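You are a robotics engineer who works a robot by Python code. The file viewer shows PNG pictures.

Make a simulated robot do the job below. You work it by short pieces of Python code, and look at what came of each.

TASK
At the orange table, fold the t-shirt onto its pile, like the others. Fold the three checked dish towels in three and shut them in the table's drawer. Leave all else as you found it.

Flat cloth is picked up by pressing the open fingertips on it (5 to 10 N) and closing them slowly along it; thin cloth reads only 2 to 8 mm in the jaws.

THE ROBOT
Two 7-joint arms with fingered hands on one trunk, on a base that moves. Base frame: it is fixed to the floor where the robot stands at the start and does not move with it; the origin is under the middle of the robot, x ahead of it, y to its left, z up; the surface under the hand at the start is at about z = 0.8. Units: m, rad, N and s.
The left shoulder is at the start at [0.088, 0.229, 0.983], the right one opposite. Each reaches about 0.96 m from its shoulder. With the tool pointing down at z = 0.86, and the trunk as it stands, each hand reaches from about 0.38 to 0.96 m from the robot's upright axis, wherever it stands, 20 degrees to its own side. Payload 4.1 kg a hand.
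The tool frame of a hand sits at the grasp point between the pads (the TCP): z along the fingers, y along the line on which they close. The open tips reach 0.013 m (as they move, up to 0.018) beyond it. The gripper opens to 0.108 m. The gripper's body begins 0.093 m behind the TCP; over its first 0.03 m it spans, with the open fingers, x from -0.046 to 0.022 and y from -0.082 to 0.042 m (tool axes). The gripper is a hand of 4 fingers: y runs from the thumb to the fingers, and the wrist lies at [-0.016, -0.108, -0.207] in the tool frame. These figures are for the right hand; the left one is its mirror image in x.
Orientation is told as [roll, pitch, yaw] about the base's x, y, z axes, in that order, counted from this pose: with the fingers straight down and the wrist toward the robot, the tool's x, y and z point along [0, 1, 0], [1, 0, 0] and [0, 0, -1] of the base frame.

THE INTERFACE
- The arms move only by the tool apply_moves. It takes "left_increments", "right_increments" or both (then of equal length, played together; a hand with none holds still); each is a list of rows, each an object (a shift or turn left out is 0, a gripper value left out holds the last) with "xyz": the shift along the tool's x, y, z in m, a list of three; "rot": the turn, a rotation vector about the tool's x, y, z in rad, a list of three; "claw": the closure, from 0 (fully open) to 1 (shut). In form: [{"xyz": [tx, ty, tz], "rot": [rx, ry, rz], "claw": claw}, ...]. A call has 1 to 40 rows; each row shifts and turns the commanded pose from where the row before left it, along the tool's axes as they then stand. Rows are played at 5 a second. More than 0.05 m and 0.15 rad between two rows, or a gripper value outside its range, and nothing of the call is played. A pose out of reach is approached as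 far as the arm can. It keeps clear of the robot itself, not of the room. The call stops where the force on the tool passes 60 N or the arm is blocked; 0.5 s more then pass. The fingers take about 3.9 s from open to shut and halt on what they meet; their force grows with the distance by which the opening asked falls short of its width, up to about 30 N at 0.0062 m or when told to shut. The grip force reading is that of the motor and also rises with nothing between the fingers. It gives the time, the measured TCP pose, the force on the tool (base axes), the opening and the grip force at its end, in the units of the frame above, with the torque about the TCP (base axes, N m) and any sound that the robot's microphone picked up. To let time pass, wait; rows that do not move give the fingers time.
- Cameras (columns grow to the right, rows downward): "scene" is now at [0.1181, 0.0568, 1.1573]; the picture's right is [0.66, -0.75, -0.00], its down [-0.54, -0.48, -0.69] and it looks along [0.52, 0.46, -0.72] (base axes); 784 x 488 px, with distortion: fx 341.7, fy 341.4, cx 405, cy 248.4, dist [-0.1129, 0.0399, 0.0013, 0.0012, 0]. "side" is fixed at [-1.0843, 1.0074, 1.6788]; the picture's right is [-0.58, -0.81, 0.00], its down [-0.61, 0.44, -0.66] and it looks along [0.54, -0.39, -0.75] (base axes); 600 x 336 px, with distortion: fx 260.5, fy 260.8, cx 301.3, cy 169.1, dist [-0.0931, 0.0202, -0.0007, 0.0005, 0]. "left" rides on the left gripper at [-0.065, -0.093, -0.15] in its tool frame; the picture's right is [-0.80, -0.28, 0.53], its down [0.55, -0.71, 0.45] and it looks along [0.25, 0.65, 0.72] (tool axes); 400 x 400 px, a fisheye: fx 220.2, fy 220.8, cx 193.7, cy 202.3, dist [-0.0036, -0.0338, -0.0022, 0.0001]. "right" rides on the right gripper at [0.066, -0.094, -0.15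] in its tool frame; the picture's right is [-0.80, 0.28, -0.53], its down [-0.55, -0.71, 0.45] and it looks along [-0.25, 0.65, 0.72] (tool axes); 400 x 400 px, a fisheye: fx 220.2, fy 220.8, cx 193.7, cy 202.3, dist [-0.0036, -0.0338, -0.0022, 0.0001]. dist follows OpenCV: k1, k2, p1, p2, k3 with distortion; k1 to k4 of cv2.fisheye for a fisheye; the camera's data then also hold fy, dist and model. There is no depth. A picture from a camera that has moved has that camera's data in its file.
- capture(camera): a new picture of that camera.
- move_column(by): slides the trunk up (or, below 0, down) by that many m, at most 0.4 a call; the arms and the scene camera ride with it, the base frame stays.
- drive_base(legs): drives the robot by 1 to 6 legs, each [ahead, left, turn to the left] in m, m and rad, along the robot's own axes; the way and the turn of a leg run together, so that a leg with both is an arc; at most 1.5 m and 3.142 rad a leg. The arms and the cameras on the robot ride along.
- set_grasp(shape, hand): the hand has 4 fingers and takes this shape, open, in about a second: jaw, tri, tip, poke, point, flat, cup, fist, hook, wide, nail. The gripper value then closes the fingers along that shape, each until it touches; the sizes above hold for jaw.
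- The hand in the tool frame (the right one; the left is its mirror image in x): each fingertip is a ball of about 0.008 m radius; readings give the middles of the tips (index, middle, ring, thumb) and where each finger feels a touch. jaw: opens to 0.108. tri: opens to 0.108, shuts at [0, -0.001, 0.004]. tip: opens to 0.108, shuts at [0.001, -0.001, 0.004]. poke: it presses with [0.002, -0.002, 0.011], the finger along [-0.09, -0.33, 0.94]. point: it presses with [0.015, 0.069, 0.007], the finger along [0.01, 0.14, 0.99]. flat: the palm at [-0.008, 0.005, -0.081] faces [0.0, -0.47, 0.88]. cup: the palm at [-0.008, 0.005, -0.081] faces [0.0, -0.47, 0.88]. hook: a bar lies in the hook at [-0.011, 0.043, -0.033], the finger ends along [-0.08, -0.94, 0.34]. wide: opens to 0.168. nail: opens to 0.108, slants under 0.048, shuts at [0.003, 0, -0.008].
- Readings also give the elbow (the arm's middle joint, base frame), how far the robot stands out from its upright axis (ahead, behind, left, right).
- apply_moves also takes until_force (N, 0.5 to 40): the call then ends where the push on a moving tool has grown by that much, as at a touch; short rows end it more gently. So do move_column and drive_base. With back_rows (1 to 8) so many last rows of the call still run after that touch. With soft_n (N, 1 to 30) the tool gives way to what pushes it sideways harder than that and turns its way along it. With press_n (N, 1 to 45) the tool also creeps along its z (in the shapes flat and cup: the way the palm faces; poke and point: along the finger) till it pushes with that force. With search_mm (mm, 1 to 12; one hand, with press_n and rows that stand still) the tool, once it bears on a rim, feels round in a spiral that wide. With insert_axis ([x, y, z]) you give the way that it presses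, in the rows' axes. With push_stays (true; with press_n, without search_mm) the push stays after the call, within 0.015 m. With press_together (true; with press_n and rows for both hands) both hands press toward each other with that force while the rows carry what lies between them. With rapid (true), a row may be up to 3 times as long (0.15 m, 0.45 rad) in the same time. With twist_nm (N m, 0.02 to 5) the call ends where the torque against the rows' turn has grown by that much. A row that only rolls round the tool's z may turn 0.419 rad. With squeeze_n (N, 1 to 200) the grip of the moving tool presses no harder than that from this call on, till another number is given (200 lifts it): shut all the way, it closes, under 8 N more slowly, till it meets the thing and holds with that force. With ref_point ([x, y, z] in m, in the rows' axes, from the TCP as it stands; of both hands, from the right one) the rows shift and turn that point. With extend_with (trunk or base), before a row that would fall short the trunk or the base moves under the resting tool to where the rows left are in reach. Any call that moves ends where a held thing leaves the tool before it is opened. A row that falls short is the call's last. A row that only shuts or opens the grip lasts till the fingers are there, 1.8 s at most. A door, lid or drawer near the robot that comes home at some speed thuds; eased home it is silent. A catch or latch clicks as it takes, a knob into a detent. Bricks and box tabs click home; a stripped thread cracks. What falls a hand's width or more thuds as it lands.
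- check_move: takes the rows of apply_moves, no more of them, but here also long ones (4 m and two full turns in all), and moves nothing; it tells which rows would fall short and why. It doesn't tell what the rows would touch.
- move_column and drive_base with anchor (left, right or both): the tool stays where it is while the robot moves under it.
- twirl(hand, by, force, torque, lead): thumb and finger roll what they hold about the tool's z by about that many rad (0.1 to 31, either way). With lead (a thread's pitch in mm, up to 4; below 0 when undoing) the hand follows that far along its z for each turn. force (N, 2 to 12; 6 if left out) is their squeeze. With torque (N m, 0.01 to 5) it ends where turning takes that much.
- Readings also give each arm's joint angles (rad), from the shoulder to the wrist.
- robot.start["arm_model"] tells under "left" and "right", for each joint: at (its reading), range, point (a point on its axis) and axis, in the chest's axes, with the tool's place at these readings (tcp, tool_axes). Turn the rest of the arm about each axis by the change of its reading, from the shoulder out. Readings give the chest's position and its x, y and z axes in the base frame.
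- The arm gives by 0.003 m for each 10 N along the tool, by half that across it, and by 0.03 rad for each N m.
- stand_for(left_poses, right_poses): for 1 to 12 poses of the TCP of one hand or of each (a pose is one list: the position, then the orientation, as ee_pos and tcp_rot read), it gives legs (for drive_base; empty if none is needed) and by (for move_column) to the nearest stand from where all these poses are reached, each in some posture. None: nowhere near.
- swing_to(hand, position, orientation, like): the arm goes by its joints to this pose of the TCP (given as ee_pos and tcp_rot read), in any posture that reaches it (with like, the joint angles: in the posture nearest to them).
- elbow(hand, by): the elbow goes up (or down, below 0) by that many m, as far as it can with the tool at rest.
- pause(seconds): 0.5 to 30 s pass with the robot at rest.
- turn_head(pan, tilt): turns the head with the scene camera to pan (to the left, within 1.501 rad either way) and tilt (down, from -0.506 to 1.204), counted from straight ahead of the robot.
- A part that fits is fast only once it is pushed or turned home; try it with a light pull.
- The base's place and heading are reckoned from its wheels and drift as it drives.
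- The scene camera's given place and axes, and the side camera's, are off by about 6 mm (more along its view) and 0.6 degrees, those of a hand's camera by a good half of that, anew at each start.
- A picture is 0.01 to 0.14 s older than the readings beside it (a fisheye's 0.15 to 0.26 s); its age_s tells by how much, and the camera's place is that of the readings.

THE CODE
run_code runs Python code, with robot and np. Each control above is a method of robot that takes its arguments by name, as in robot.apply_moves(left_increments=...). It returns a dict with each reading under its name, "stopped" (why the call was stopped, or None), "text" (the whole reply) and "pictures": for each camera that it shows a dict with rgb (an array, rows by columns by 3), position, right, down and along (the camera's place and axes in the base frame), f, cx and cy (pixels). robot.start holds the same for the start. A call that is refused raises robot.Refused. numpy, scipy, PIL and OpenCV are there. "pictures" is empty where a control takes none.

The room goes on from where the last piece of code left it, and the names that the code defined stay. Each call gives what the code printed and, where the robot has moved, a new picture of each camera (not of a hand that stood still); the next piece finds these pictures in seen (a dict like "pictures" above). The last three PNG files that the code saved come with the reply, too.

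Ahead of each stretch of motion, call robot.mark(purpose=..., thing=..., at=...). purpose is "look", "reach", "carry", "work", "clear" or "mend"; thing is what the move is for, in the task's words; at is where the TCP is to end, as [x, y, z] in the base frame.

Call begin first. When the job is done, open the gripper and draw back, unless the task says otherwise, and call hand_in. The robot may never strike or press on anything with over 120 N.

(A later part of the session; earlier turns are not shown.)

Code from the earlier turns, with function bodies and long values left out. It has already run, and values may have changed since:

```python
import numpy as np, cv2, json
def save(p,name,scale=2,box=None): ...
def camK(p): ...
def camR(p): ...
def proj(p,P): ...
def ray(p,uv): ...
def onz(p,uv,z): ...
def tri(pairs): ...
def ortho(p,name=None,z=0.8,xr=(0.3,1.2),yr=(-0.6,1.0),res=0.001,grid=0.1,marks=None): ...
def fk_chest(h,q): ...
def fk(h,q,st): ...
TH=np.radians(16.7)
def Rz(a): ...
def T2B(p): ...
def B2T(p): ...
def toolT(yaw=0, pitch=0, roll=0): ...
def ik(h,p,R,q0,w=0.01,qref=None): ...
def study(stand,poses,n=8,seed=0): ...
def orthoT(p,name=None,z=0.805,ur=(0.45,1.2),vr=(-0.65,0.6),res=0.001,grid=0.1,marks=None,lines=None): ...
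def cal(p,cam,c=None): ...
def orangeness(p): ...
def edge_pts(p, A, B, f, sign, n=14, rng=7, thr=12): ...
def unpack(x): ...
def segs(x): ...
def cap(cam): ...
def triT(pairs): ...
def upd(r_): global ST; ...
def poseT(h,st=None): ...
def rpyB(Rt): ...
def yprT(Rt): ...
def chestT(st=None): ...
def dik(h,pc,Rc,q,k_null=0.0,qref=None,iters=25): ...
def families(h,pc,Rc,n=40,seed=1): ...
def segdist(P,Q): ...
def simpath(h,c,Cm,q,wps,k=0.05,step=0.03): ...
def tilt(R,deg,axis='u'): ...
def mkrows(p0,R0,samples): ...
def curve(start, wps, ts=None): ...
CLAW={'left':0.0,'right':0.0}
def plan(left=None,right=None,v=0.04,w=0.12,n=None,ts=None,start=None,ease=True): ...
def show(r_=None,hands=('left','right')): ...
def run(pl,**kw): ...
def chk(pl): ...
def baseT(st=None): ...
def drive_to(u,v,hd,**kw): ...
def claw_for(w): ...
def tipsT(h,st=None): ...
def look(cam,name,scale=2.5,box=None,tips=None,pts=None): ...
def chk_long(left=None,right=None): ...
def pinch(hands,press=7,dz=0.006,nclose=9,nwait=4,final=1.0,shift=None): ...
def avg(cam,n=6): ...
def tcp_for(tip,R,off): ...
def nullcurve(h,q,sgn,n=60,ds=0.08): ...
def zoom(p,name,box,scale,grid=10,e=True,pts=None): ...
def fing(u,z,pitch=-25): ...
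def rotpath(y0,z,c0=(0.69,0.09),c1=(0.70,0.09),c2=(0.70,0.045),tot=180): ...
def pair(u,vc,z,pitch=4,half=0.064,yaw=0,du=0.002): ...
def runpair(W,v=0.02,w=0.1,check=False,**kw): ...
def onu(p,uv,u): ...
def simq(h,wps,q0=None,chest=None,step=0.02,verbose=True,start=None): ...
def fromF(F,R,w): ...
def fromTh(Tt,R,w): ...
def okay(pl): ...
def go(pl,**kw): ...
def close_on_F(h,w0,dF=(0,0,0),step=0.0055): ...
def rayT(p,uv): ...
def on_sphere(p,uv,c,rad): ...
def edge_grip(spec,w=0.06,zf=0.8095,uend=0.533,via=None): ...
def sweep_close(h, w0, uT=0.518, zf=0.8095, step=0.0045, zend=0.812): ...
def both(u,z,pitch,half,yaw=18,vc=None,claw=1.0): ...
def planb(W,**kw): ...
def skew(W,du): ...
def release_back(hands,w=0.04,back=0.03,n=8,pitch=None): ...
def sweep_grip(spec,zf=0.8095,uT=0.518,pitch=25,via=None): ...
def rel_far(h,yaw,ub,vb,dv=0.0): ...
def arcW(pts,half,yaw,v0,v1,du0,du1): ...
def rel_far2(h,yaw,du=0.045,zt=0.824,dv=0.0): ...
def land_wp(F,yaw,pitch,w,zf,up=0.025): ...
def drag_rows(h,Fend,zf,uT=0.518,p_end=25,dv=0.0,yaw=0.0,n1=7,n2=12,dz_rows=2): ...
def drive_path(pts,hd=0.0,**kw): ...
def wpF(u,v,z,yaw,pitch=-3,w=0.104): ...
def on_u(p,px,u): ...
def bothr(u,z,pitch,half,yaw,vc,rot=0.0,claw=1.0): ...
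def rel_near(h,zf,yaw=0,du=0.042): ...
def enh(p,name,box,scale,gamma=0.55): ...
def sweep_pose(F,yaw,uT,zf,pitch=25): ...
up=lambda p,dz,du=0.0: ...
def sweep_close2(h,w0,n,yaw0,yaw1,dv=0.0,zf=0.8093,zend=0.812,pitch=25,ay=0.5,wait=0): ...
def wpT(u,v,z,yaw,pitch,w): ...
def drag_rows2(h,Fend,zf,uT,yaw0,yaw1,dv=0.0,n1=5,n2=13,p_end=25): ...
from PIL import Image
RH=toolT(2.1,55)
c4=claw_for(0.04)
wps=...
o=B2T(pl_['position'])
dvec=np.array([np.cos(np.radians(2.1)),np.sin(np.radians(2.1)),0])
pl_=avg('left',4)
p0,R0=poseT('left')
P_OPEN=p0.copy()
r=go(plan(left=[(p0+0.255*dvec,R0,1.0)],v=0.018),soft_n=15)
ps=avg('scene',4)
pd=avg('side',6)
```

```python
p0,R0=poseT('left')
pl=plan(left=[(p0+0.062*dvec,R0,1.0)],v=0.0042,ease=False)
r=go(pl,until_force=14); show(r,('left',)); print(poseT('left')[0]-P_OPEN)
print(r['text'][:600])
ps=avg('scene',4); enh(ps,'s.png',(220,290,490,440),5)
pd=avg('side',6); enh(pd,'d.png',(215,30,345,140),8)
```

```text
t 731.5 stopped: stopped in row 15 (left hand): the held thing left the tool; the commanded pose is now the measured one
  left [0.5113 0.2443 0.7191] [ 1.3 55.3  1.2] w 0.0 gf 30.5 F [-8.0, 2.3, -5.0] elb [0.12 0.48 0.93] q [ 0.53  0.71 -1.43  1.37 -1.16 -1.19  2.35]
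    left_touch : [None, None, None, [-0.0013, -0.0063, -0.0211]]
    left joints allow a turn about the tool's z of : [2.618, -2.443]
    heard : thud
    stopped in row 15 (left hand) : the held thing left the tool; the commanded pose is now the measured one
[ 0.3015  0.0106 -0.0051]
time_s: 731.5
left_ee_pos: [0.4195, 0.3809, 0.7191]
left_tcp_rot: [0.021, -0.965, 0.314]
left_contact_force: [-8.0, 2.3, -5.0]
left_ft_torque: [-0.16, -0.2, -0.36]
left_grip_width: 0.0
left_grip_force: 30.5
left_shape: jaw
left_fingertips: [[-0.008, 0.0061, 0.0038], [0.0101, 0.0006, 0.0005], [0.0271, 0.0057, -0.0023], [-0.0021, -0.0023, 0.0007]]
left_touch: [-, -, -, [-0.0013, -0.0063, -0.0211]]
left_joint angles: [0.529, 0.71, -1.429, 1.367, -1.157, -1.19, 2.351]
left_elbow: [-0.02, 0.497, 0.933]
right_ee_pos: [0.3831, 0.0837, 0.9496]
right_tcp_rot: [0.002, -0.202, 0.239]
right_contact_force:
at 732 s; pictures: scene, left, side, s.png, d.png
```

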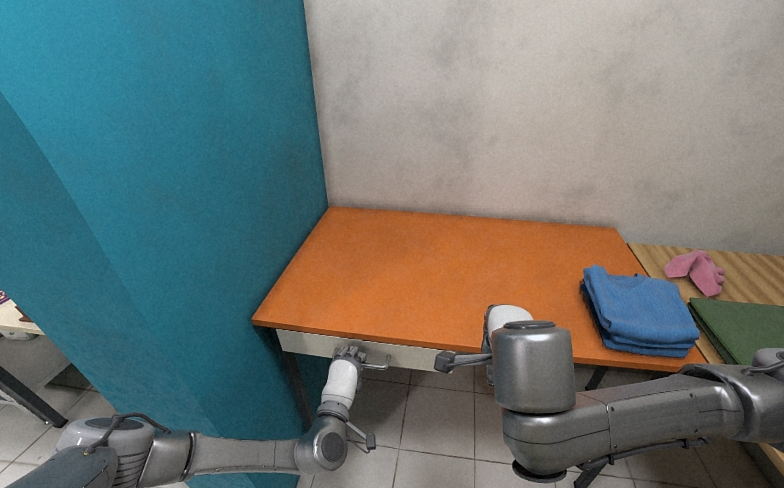

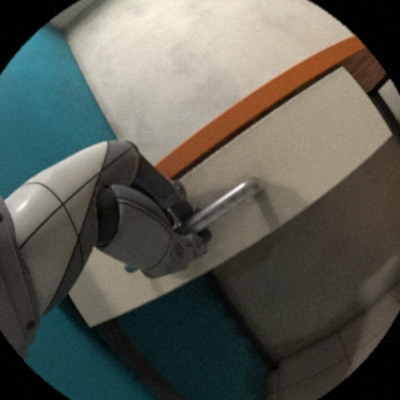

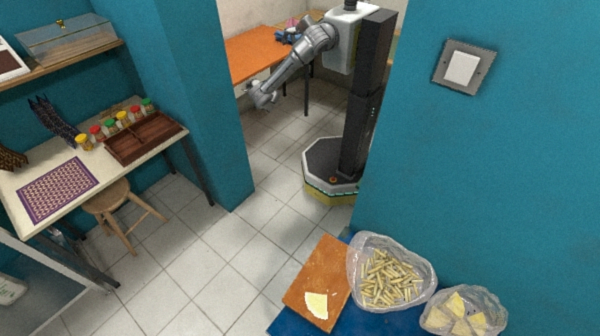

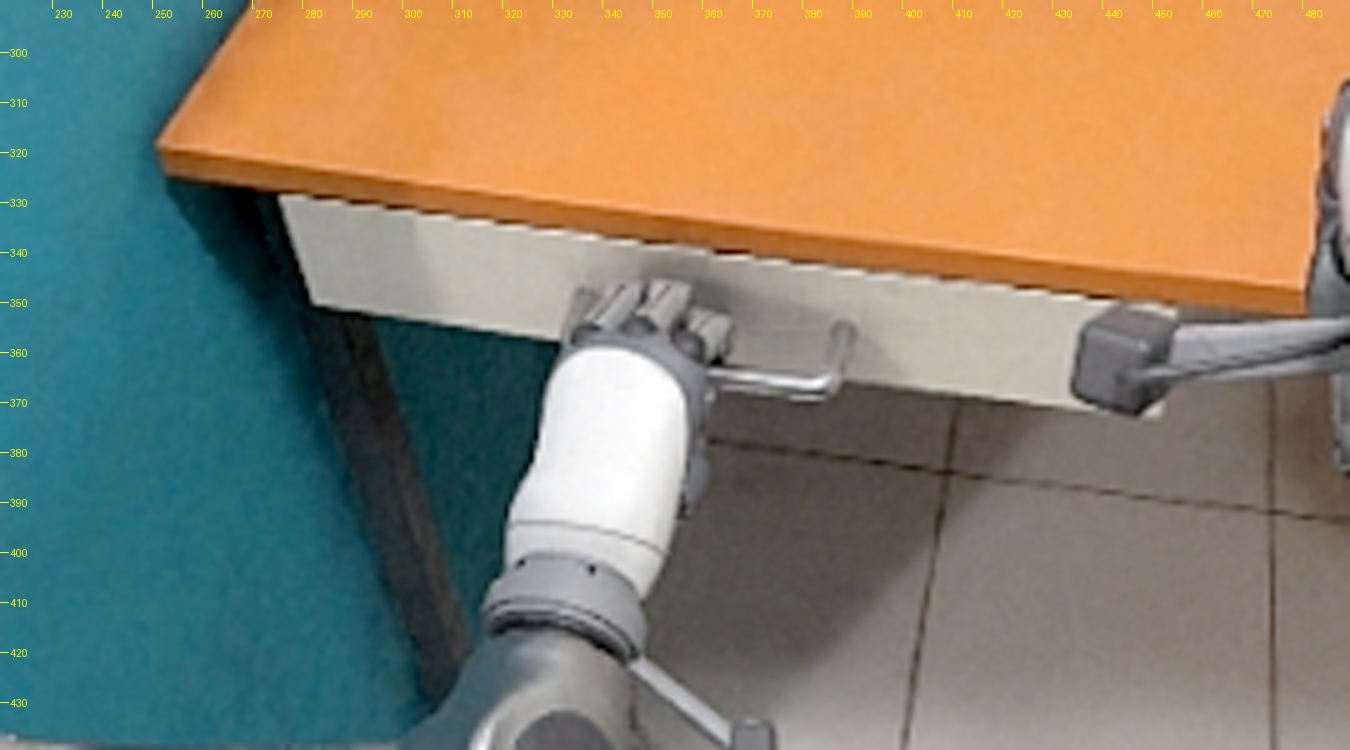

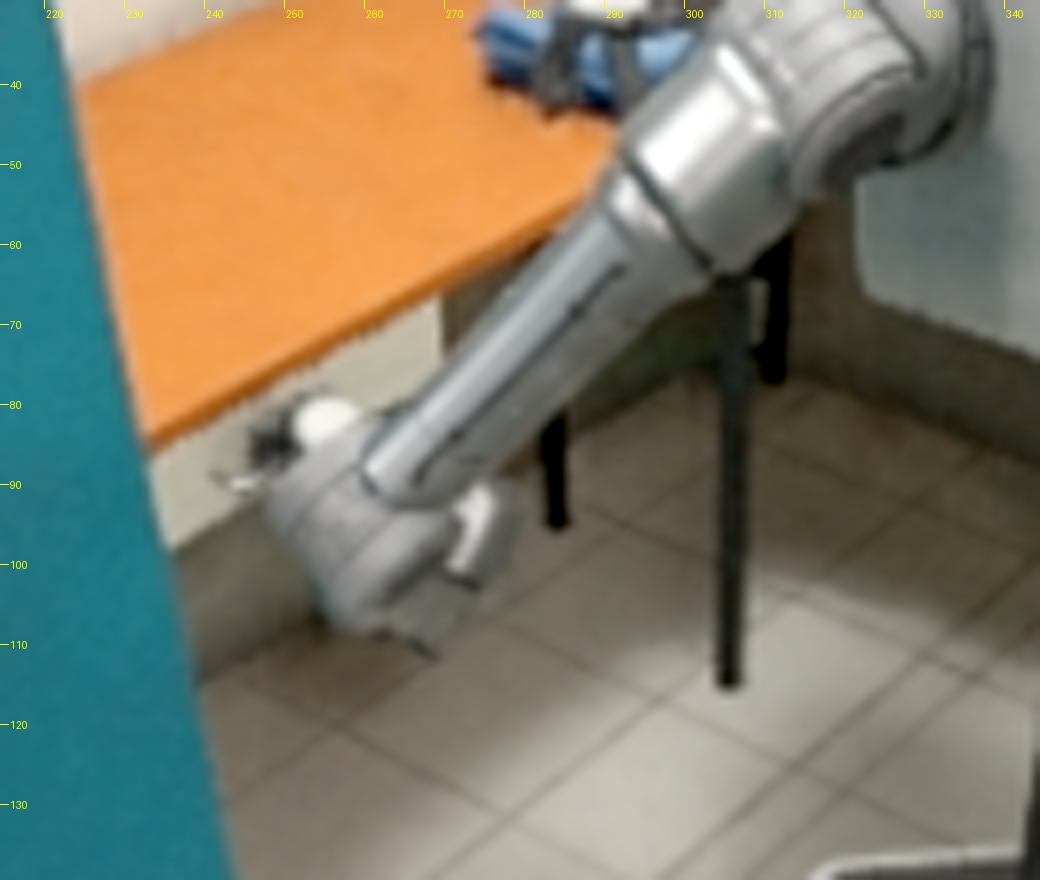

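```python
ps=avg('scene',8); pd=avg('side',8)
print('bar',[np.round(B2T(onz(ps,np.array([uv],float),0.731)[0]),4) for uv in ((364,364.3),(378,365.8))])
print('panel top edge',[np.round(B2T(onz(ps,np.array([uv],float),0.776)[0]),4) for uv in ((276,328.7),(340,337),(420,346.7))])
print('table edge top',[np.round(B2T(onz(ps,np.array([uv],float),0.801)[0]),4) for uv in ((276,322),(340,330.3),(420,340))])
print(np.round(tipsT('left'),4))
s0=robot.start['pictures']['side']['rgb']
a=np.vstack([s0,pd['rgb']]); Image.fromarray(a).resize((1200,1344),Image.LANCZOS).save('cmp.png')
b=np.hstack([s0[20:130,215:335],pd['rgb'][20:130,215:335]]); Image.fromarray(b).resize((1680,770),Image.LANCZOS).save('cmp2.png')
```

```text
bar [array([0.494 , 0.2307, 0.731 ]), array([0.4962, 0.1972, 0.731 ])]
panel top edge [array([0.5207, 0.4612, 0.776 ]), array([0.5271, 0.2961, 0.776 ]), array([0.5337, 0.1042, 0.776 ])]
table edge top [array([0.5208, 0.4551, 0.801 ]), array([0.5265, 0.2929, 0.801 ]), array([0.5323, 0.1047, 0.801 ])]
[[0.5182 0.2365 0.7219]
 [0.5116 0.2544 0.7194]
 [0.5115 0.2713 0.7254]
 [0.5106 0.2422 0.7168]]
at 732 s; pictures: cmp.png, cmp2.png
```

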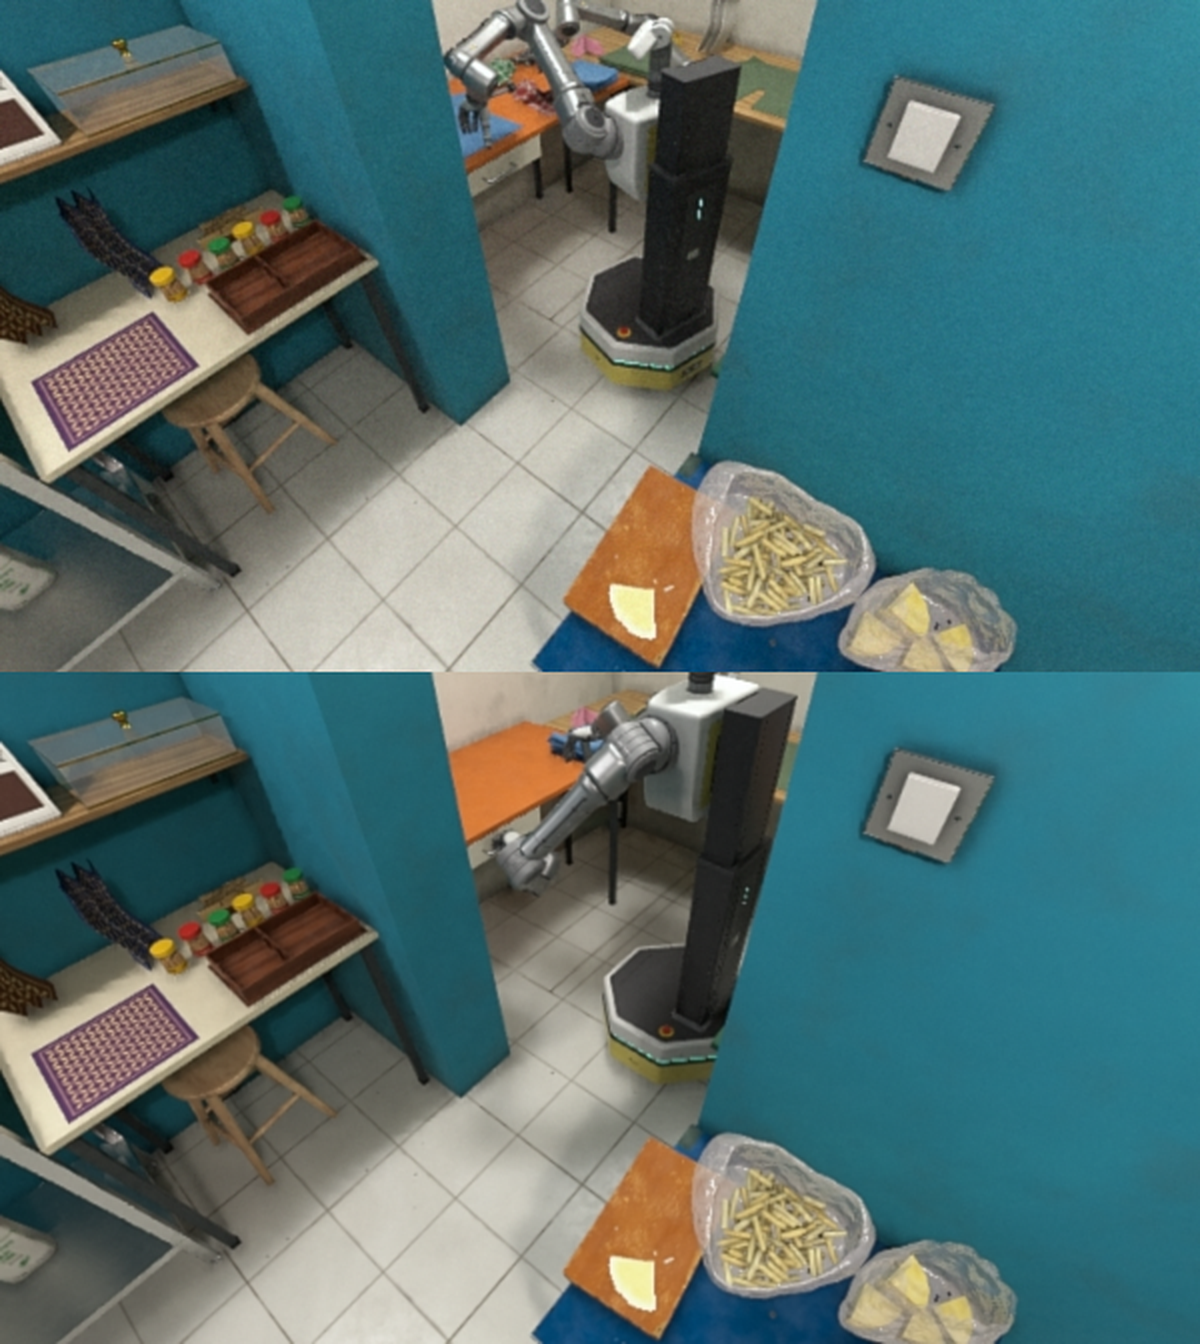

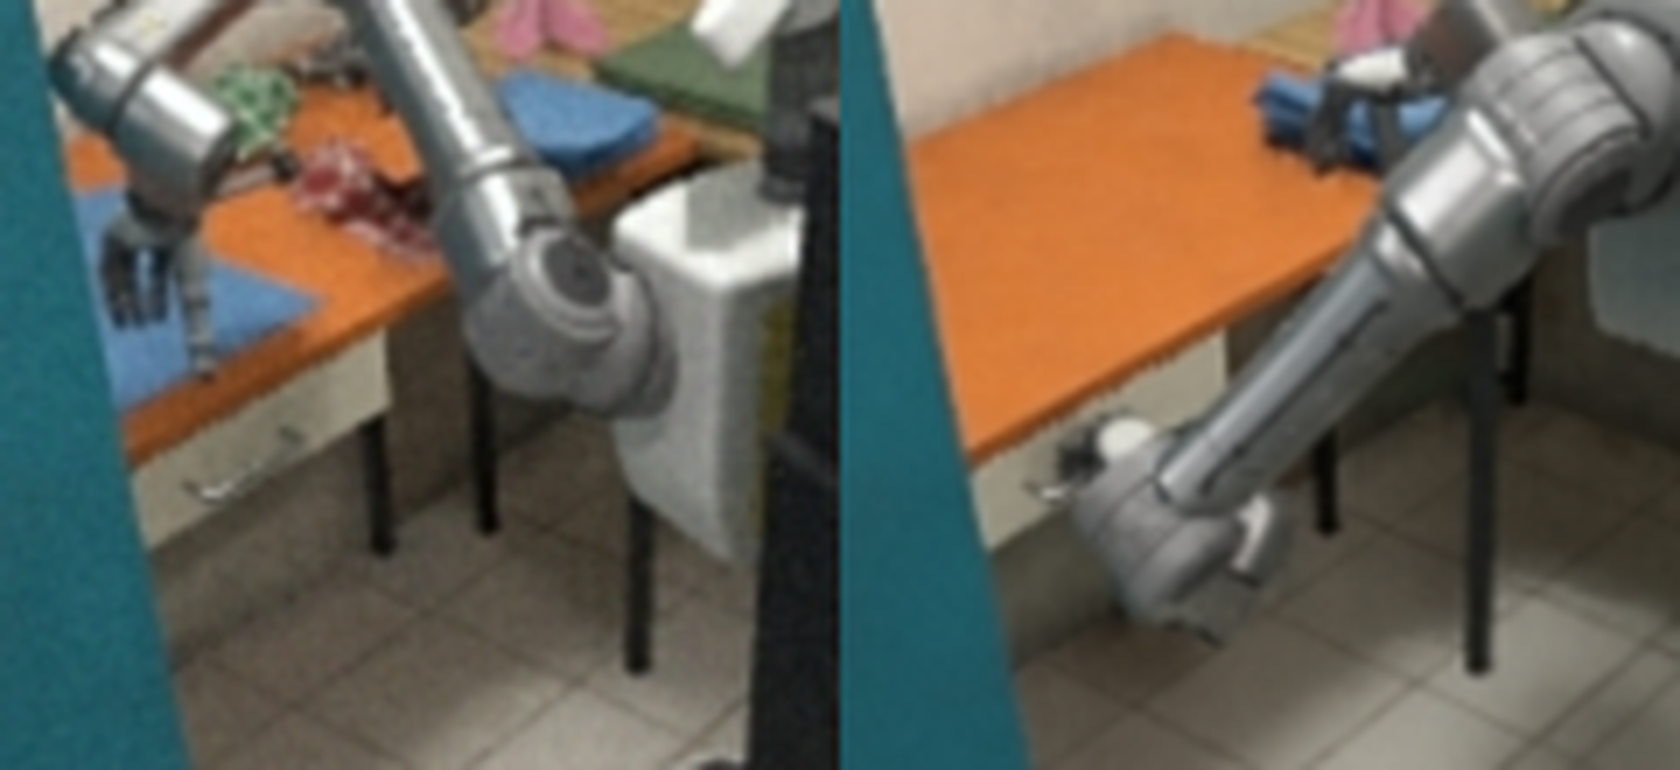

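```python
robot.mark(purpose='clear',thing="table's drawer",at=[float(x) for x in T2B([0.36,0.25,0.82])])
rows=[{'xyz':[0,0,-0.005],'claw':float(claw_for(0.012))},{'claw':float(claw_for(0.021))}]
p0,R0=poseT('left'); p1=p0-0.005*R0[:,2]
steps=[(0.004,0.027),(0.005,0.033),(0.008,0.039),(0.013,0.045),(0.018,0.05)]
for dz,w in steps:
    rows.append({'xyz':[0,0,-dz],'claw':float(claw_for(w))}); p1=p1-dz*R0[:,2]
old=CLAW['left']; CLAW['left']=float(claw_for(0.05))
pl2=plan(left=[([0.41,0.245,0.785],toolT(1,52),claw_for(0.066)),([0.36,0.25,0.82],toolT(1,46),claw_for(0.082))],start={'left':(p1,R0)},v=0.024,ease=False)
CLAW['left']=old
rows+=pl2['left_increments']; print(len(rows))
r=go({'left_increments':rows}); show(r)
ps=avg('scene',8); pd=avg('side',8)
Image.fromarray(ps['rgb']).resize((1568,976),Image.LANCZOS).save('s.png')
b=np.hstack([s0[50:120,220:290],pd['rgb'][50:120,220:290]]); Image.fromarray(b).resize((1680,840),Image.LANCZOS).save('cmp2.png')
print('bar',[np.round(B2T(onz(ps,np.array([uv],float),0.731)[0]),4) for uv in ((364,364.3),(378,365.8))])
enh(ps,'e.png',(220,290,490,440),5)
```

```text
13
t 735.0 stopped: None
  left [0.3613 0.2504 0.8229] [ 1.1 45.8 -0.1] w 0.082 gf 0.0 F [-3.7, 1.9, 0.2] elb [0.05 0.57 0.98] q [ 0.38  1.   -1.43  2.12 -1.01 -1.35  1.95]
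  right [ 0.3904 -0.0299  0.9499] [-2.9 11.6  0.1] w 0.06 gf 0.1 F [-0.4, 0.7, -0.1] elb [ 0.28 -0.37  1.06] q [ 1.03  0.7  -1.32  2.45  0.31 -1.94  1.77]
    left joints allow a turn about the tool's z of : [2.269, -2.269]
bar [array([0.4932, 0.2306, 0.731 ]), array([0.4953, 0.1971, 0.731 ])]
at 735 s; pictures: scene, left, side, s.png, cmp2.png, e.png
```

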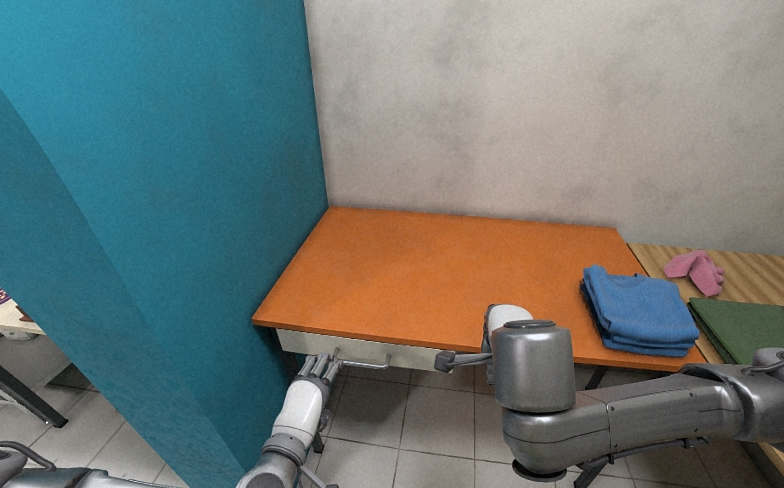

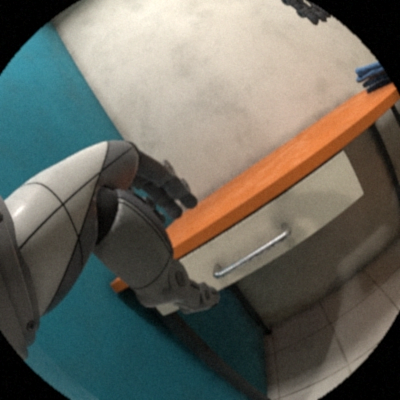

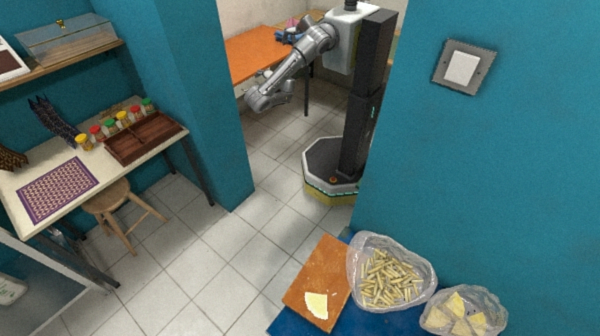

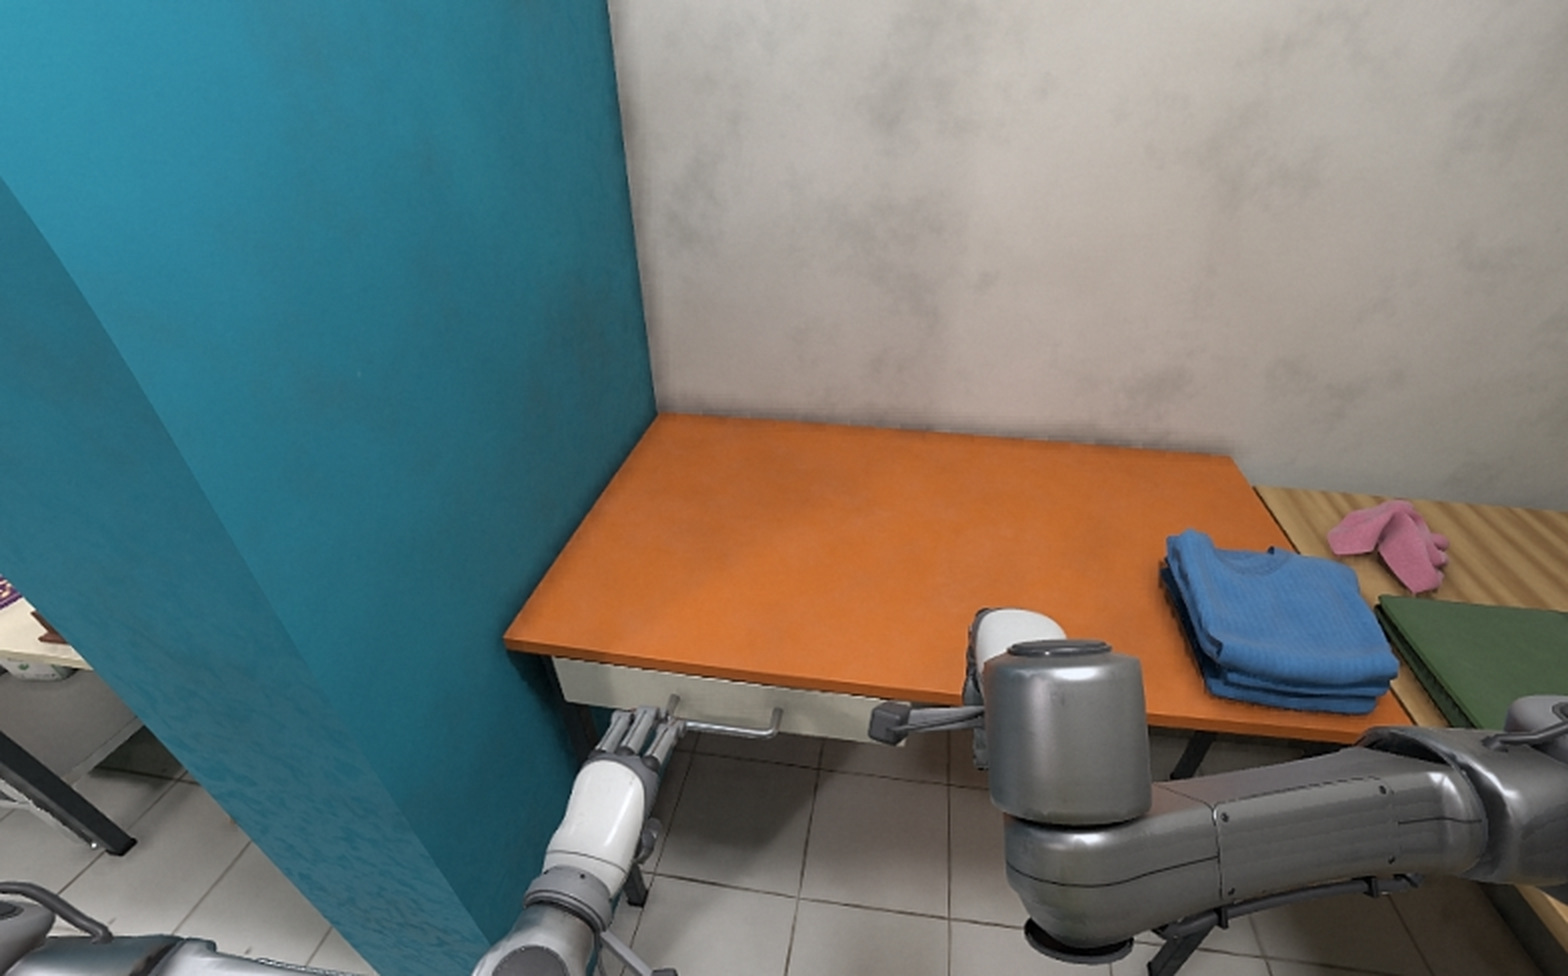

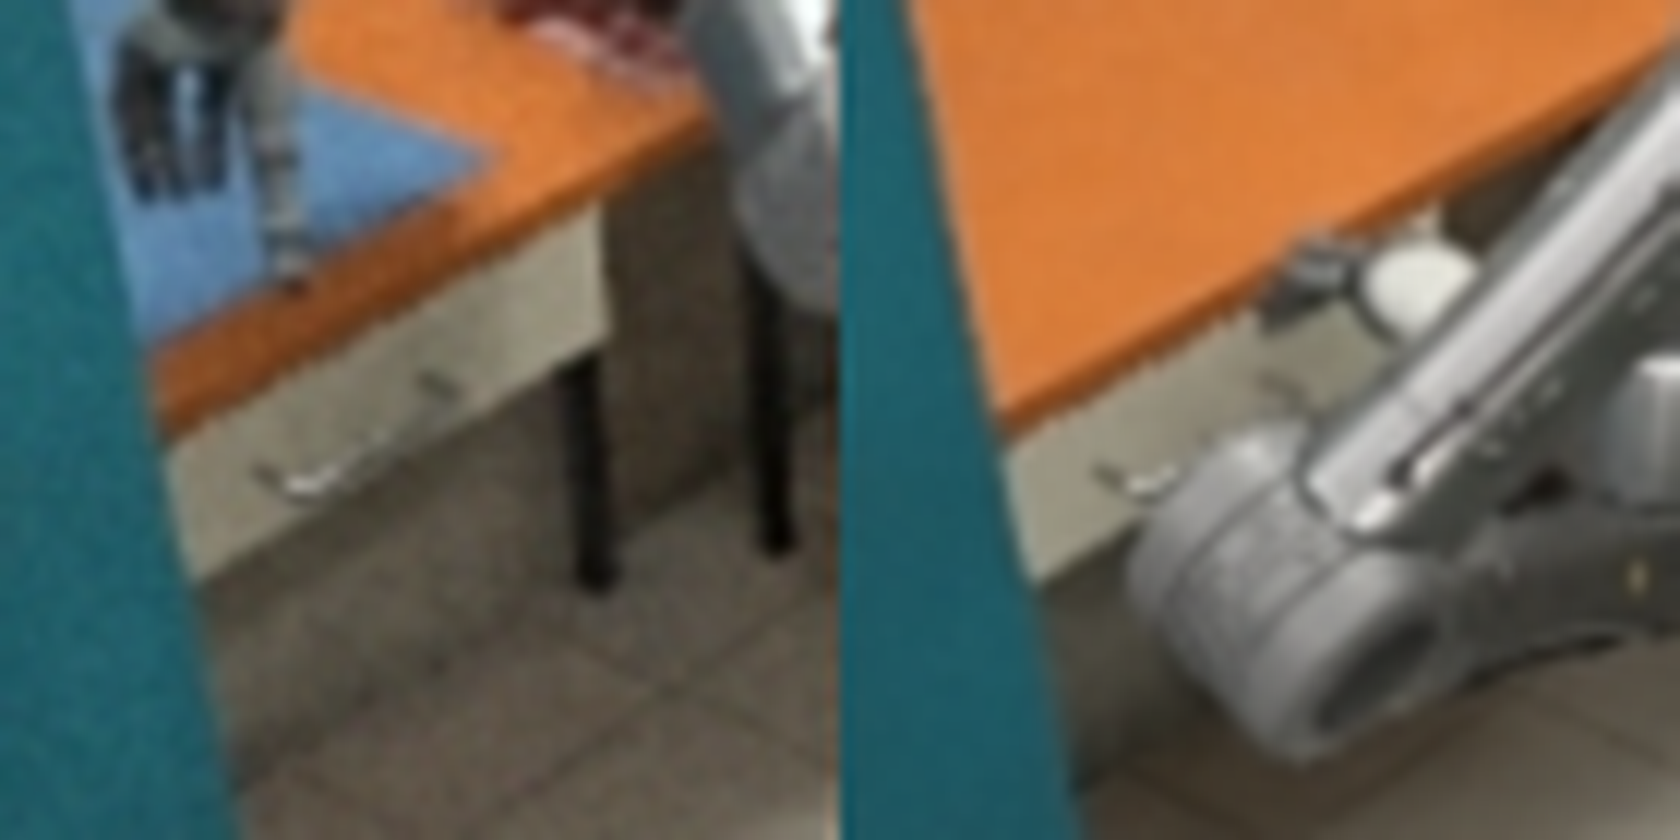

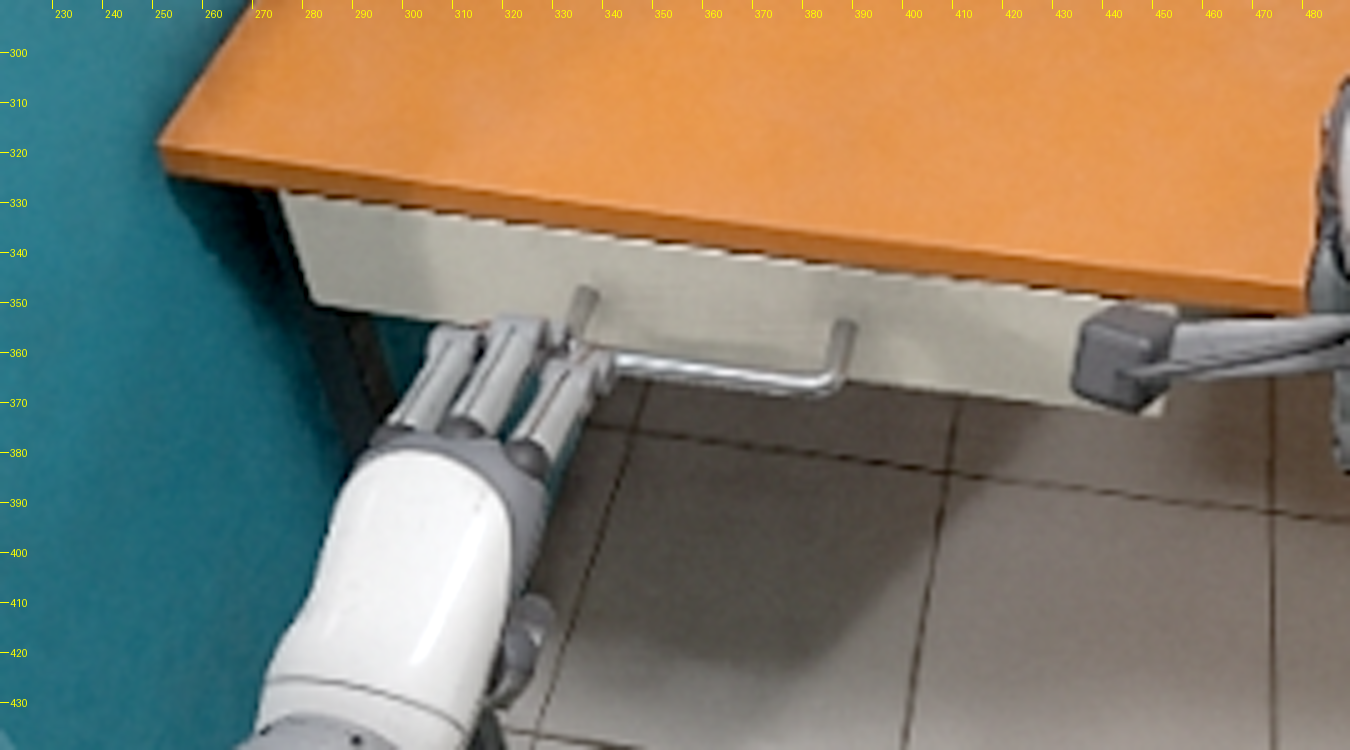

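```python
ps=avg('scene',10)
enh(ps,'s.png',(560,235,784,390),6)
orthoT(ps,'o2.png',z=0.855,ur=(0.48,0.95),vr=(-0.68,-0.2),res=0.0005,grid=0.05)
Image.fromarray(robot.start['pictures']['scene']['rgb']).resize((1568,976),Image.LANCZOS).save('st.png')
```

```text
at 735 s; pictures: s.png, o2.png, st.png
```

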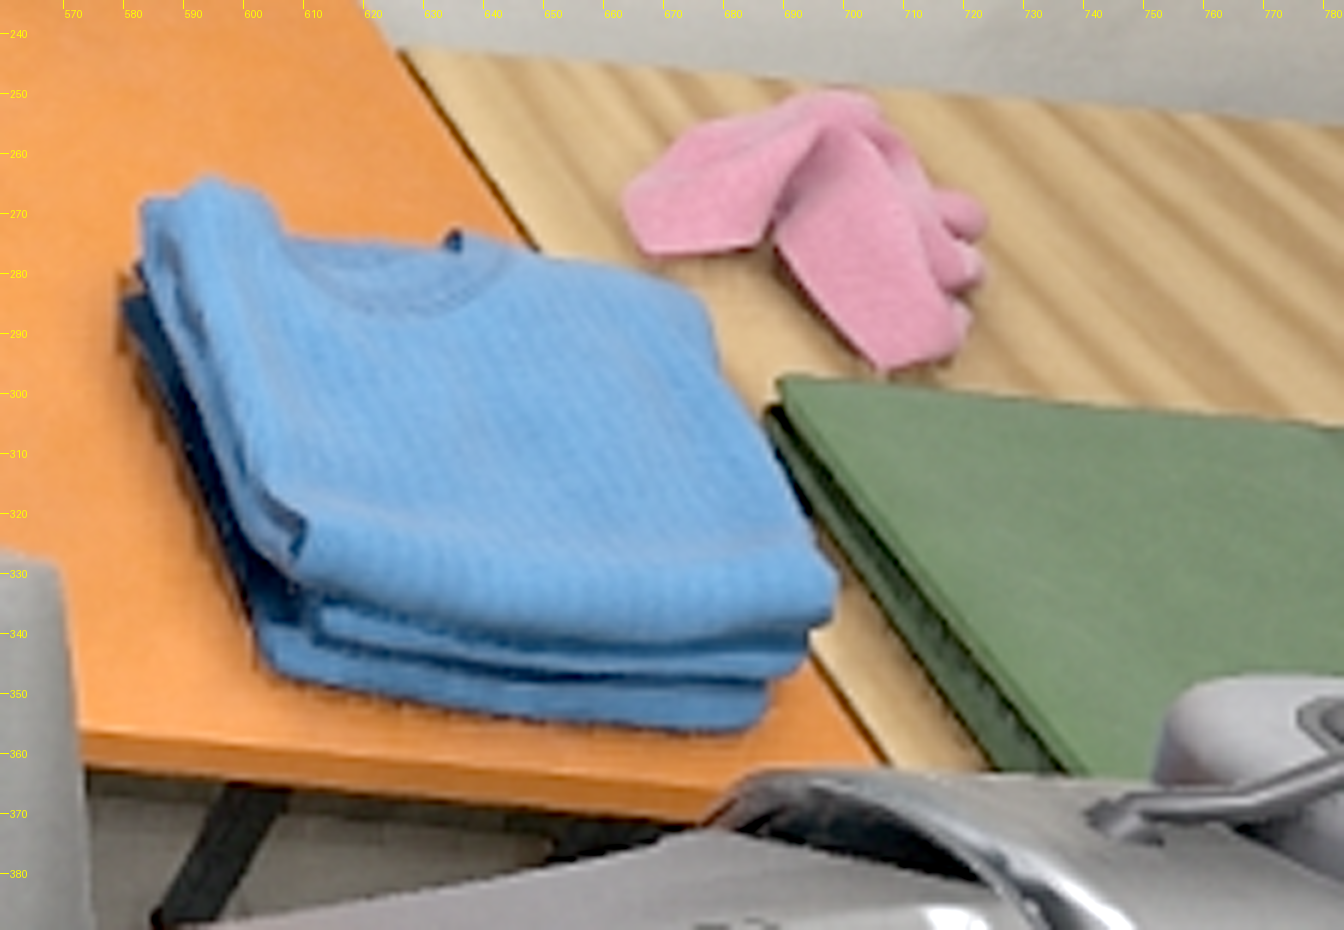

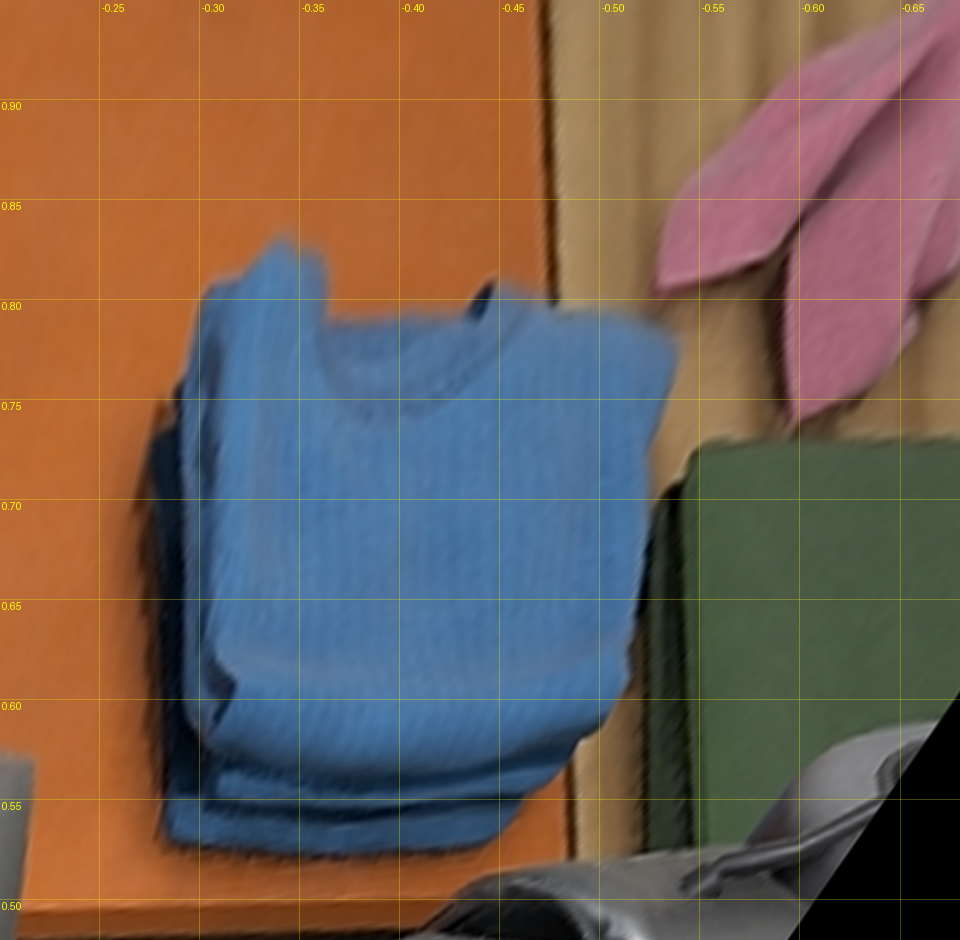

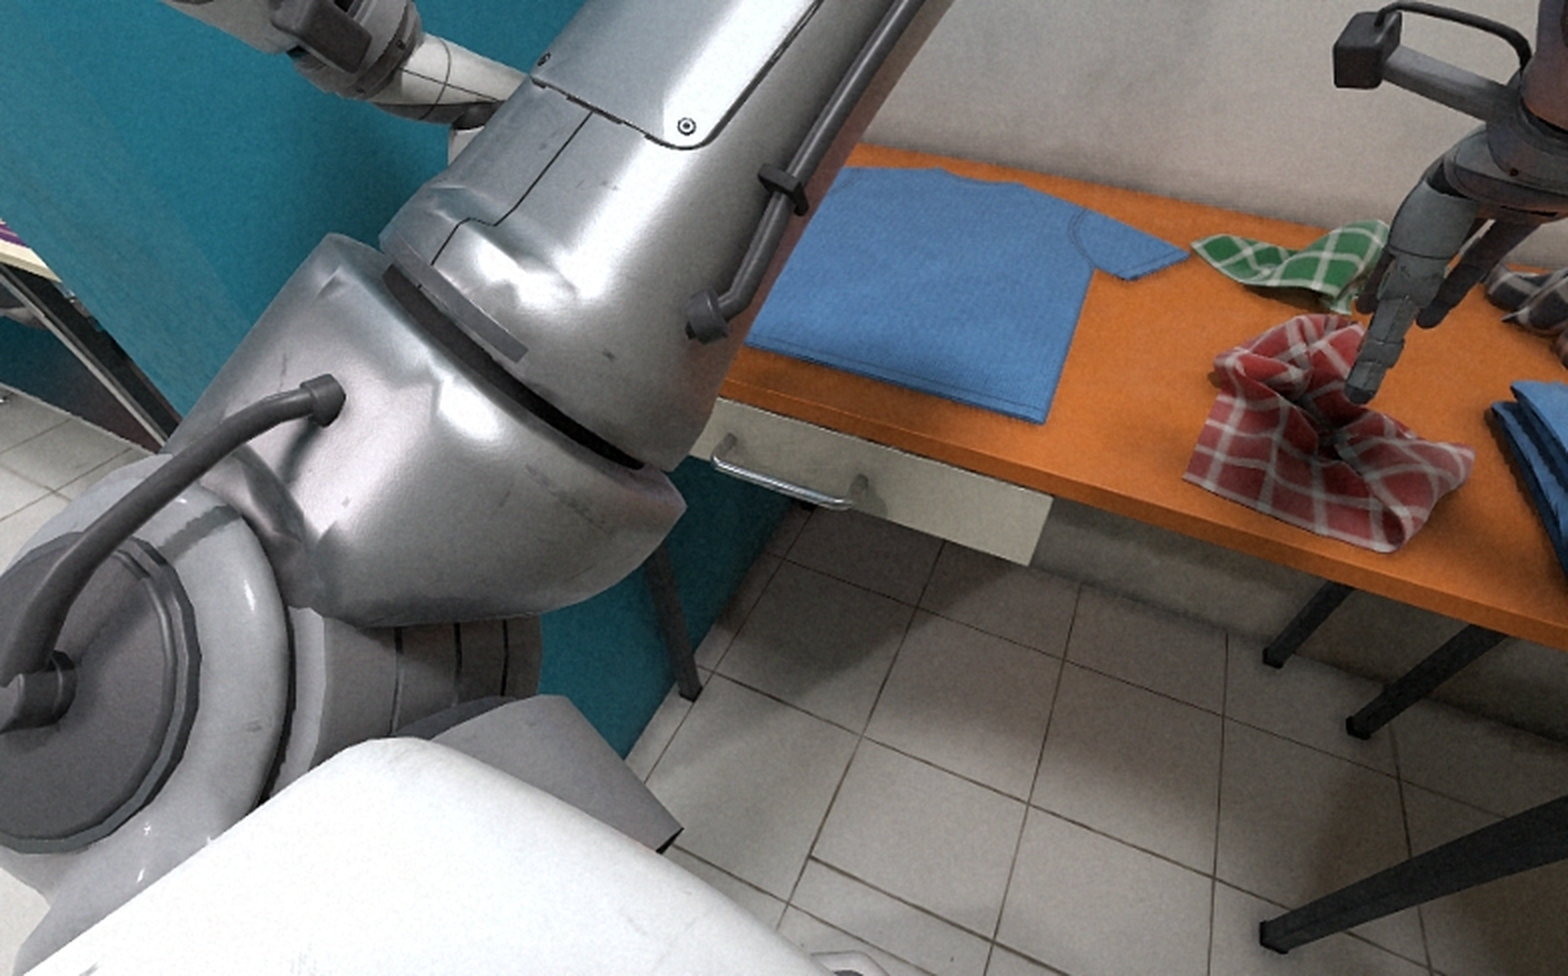

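Request:
hand_in()

```text
Handed in.
```

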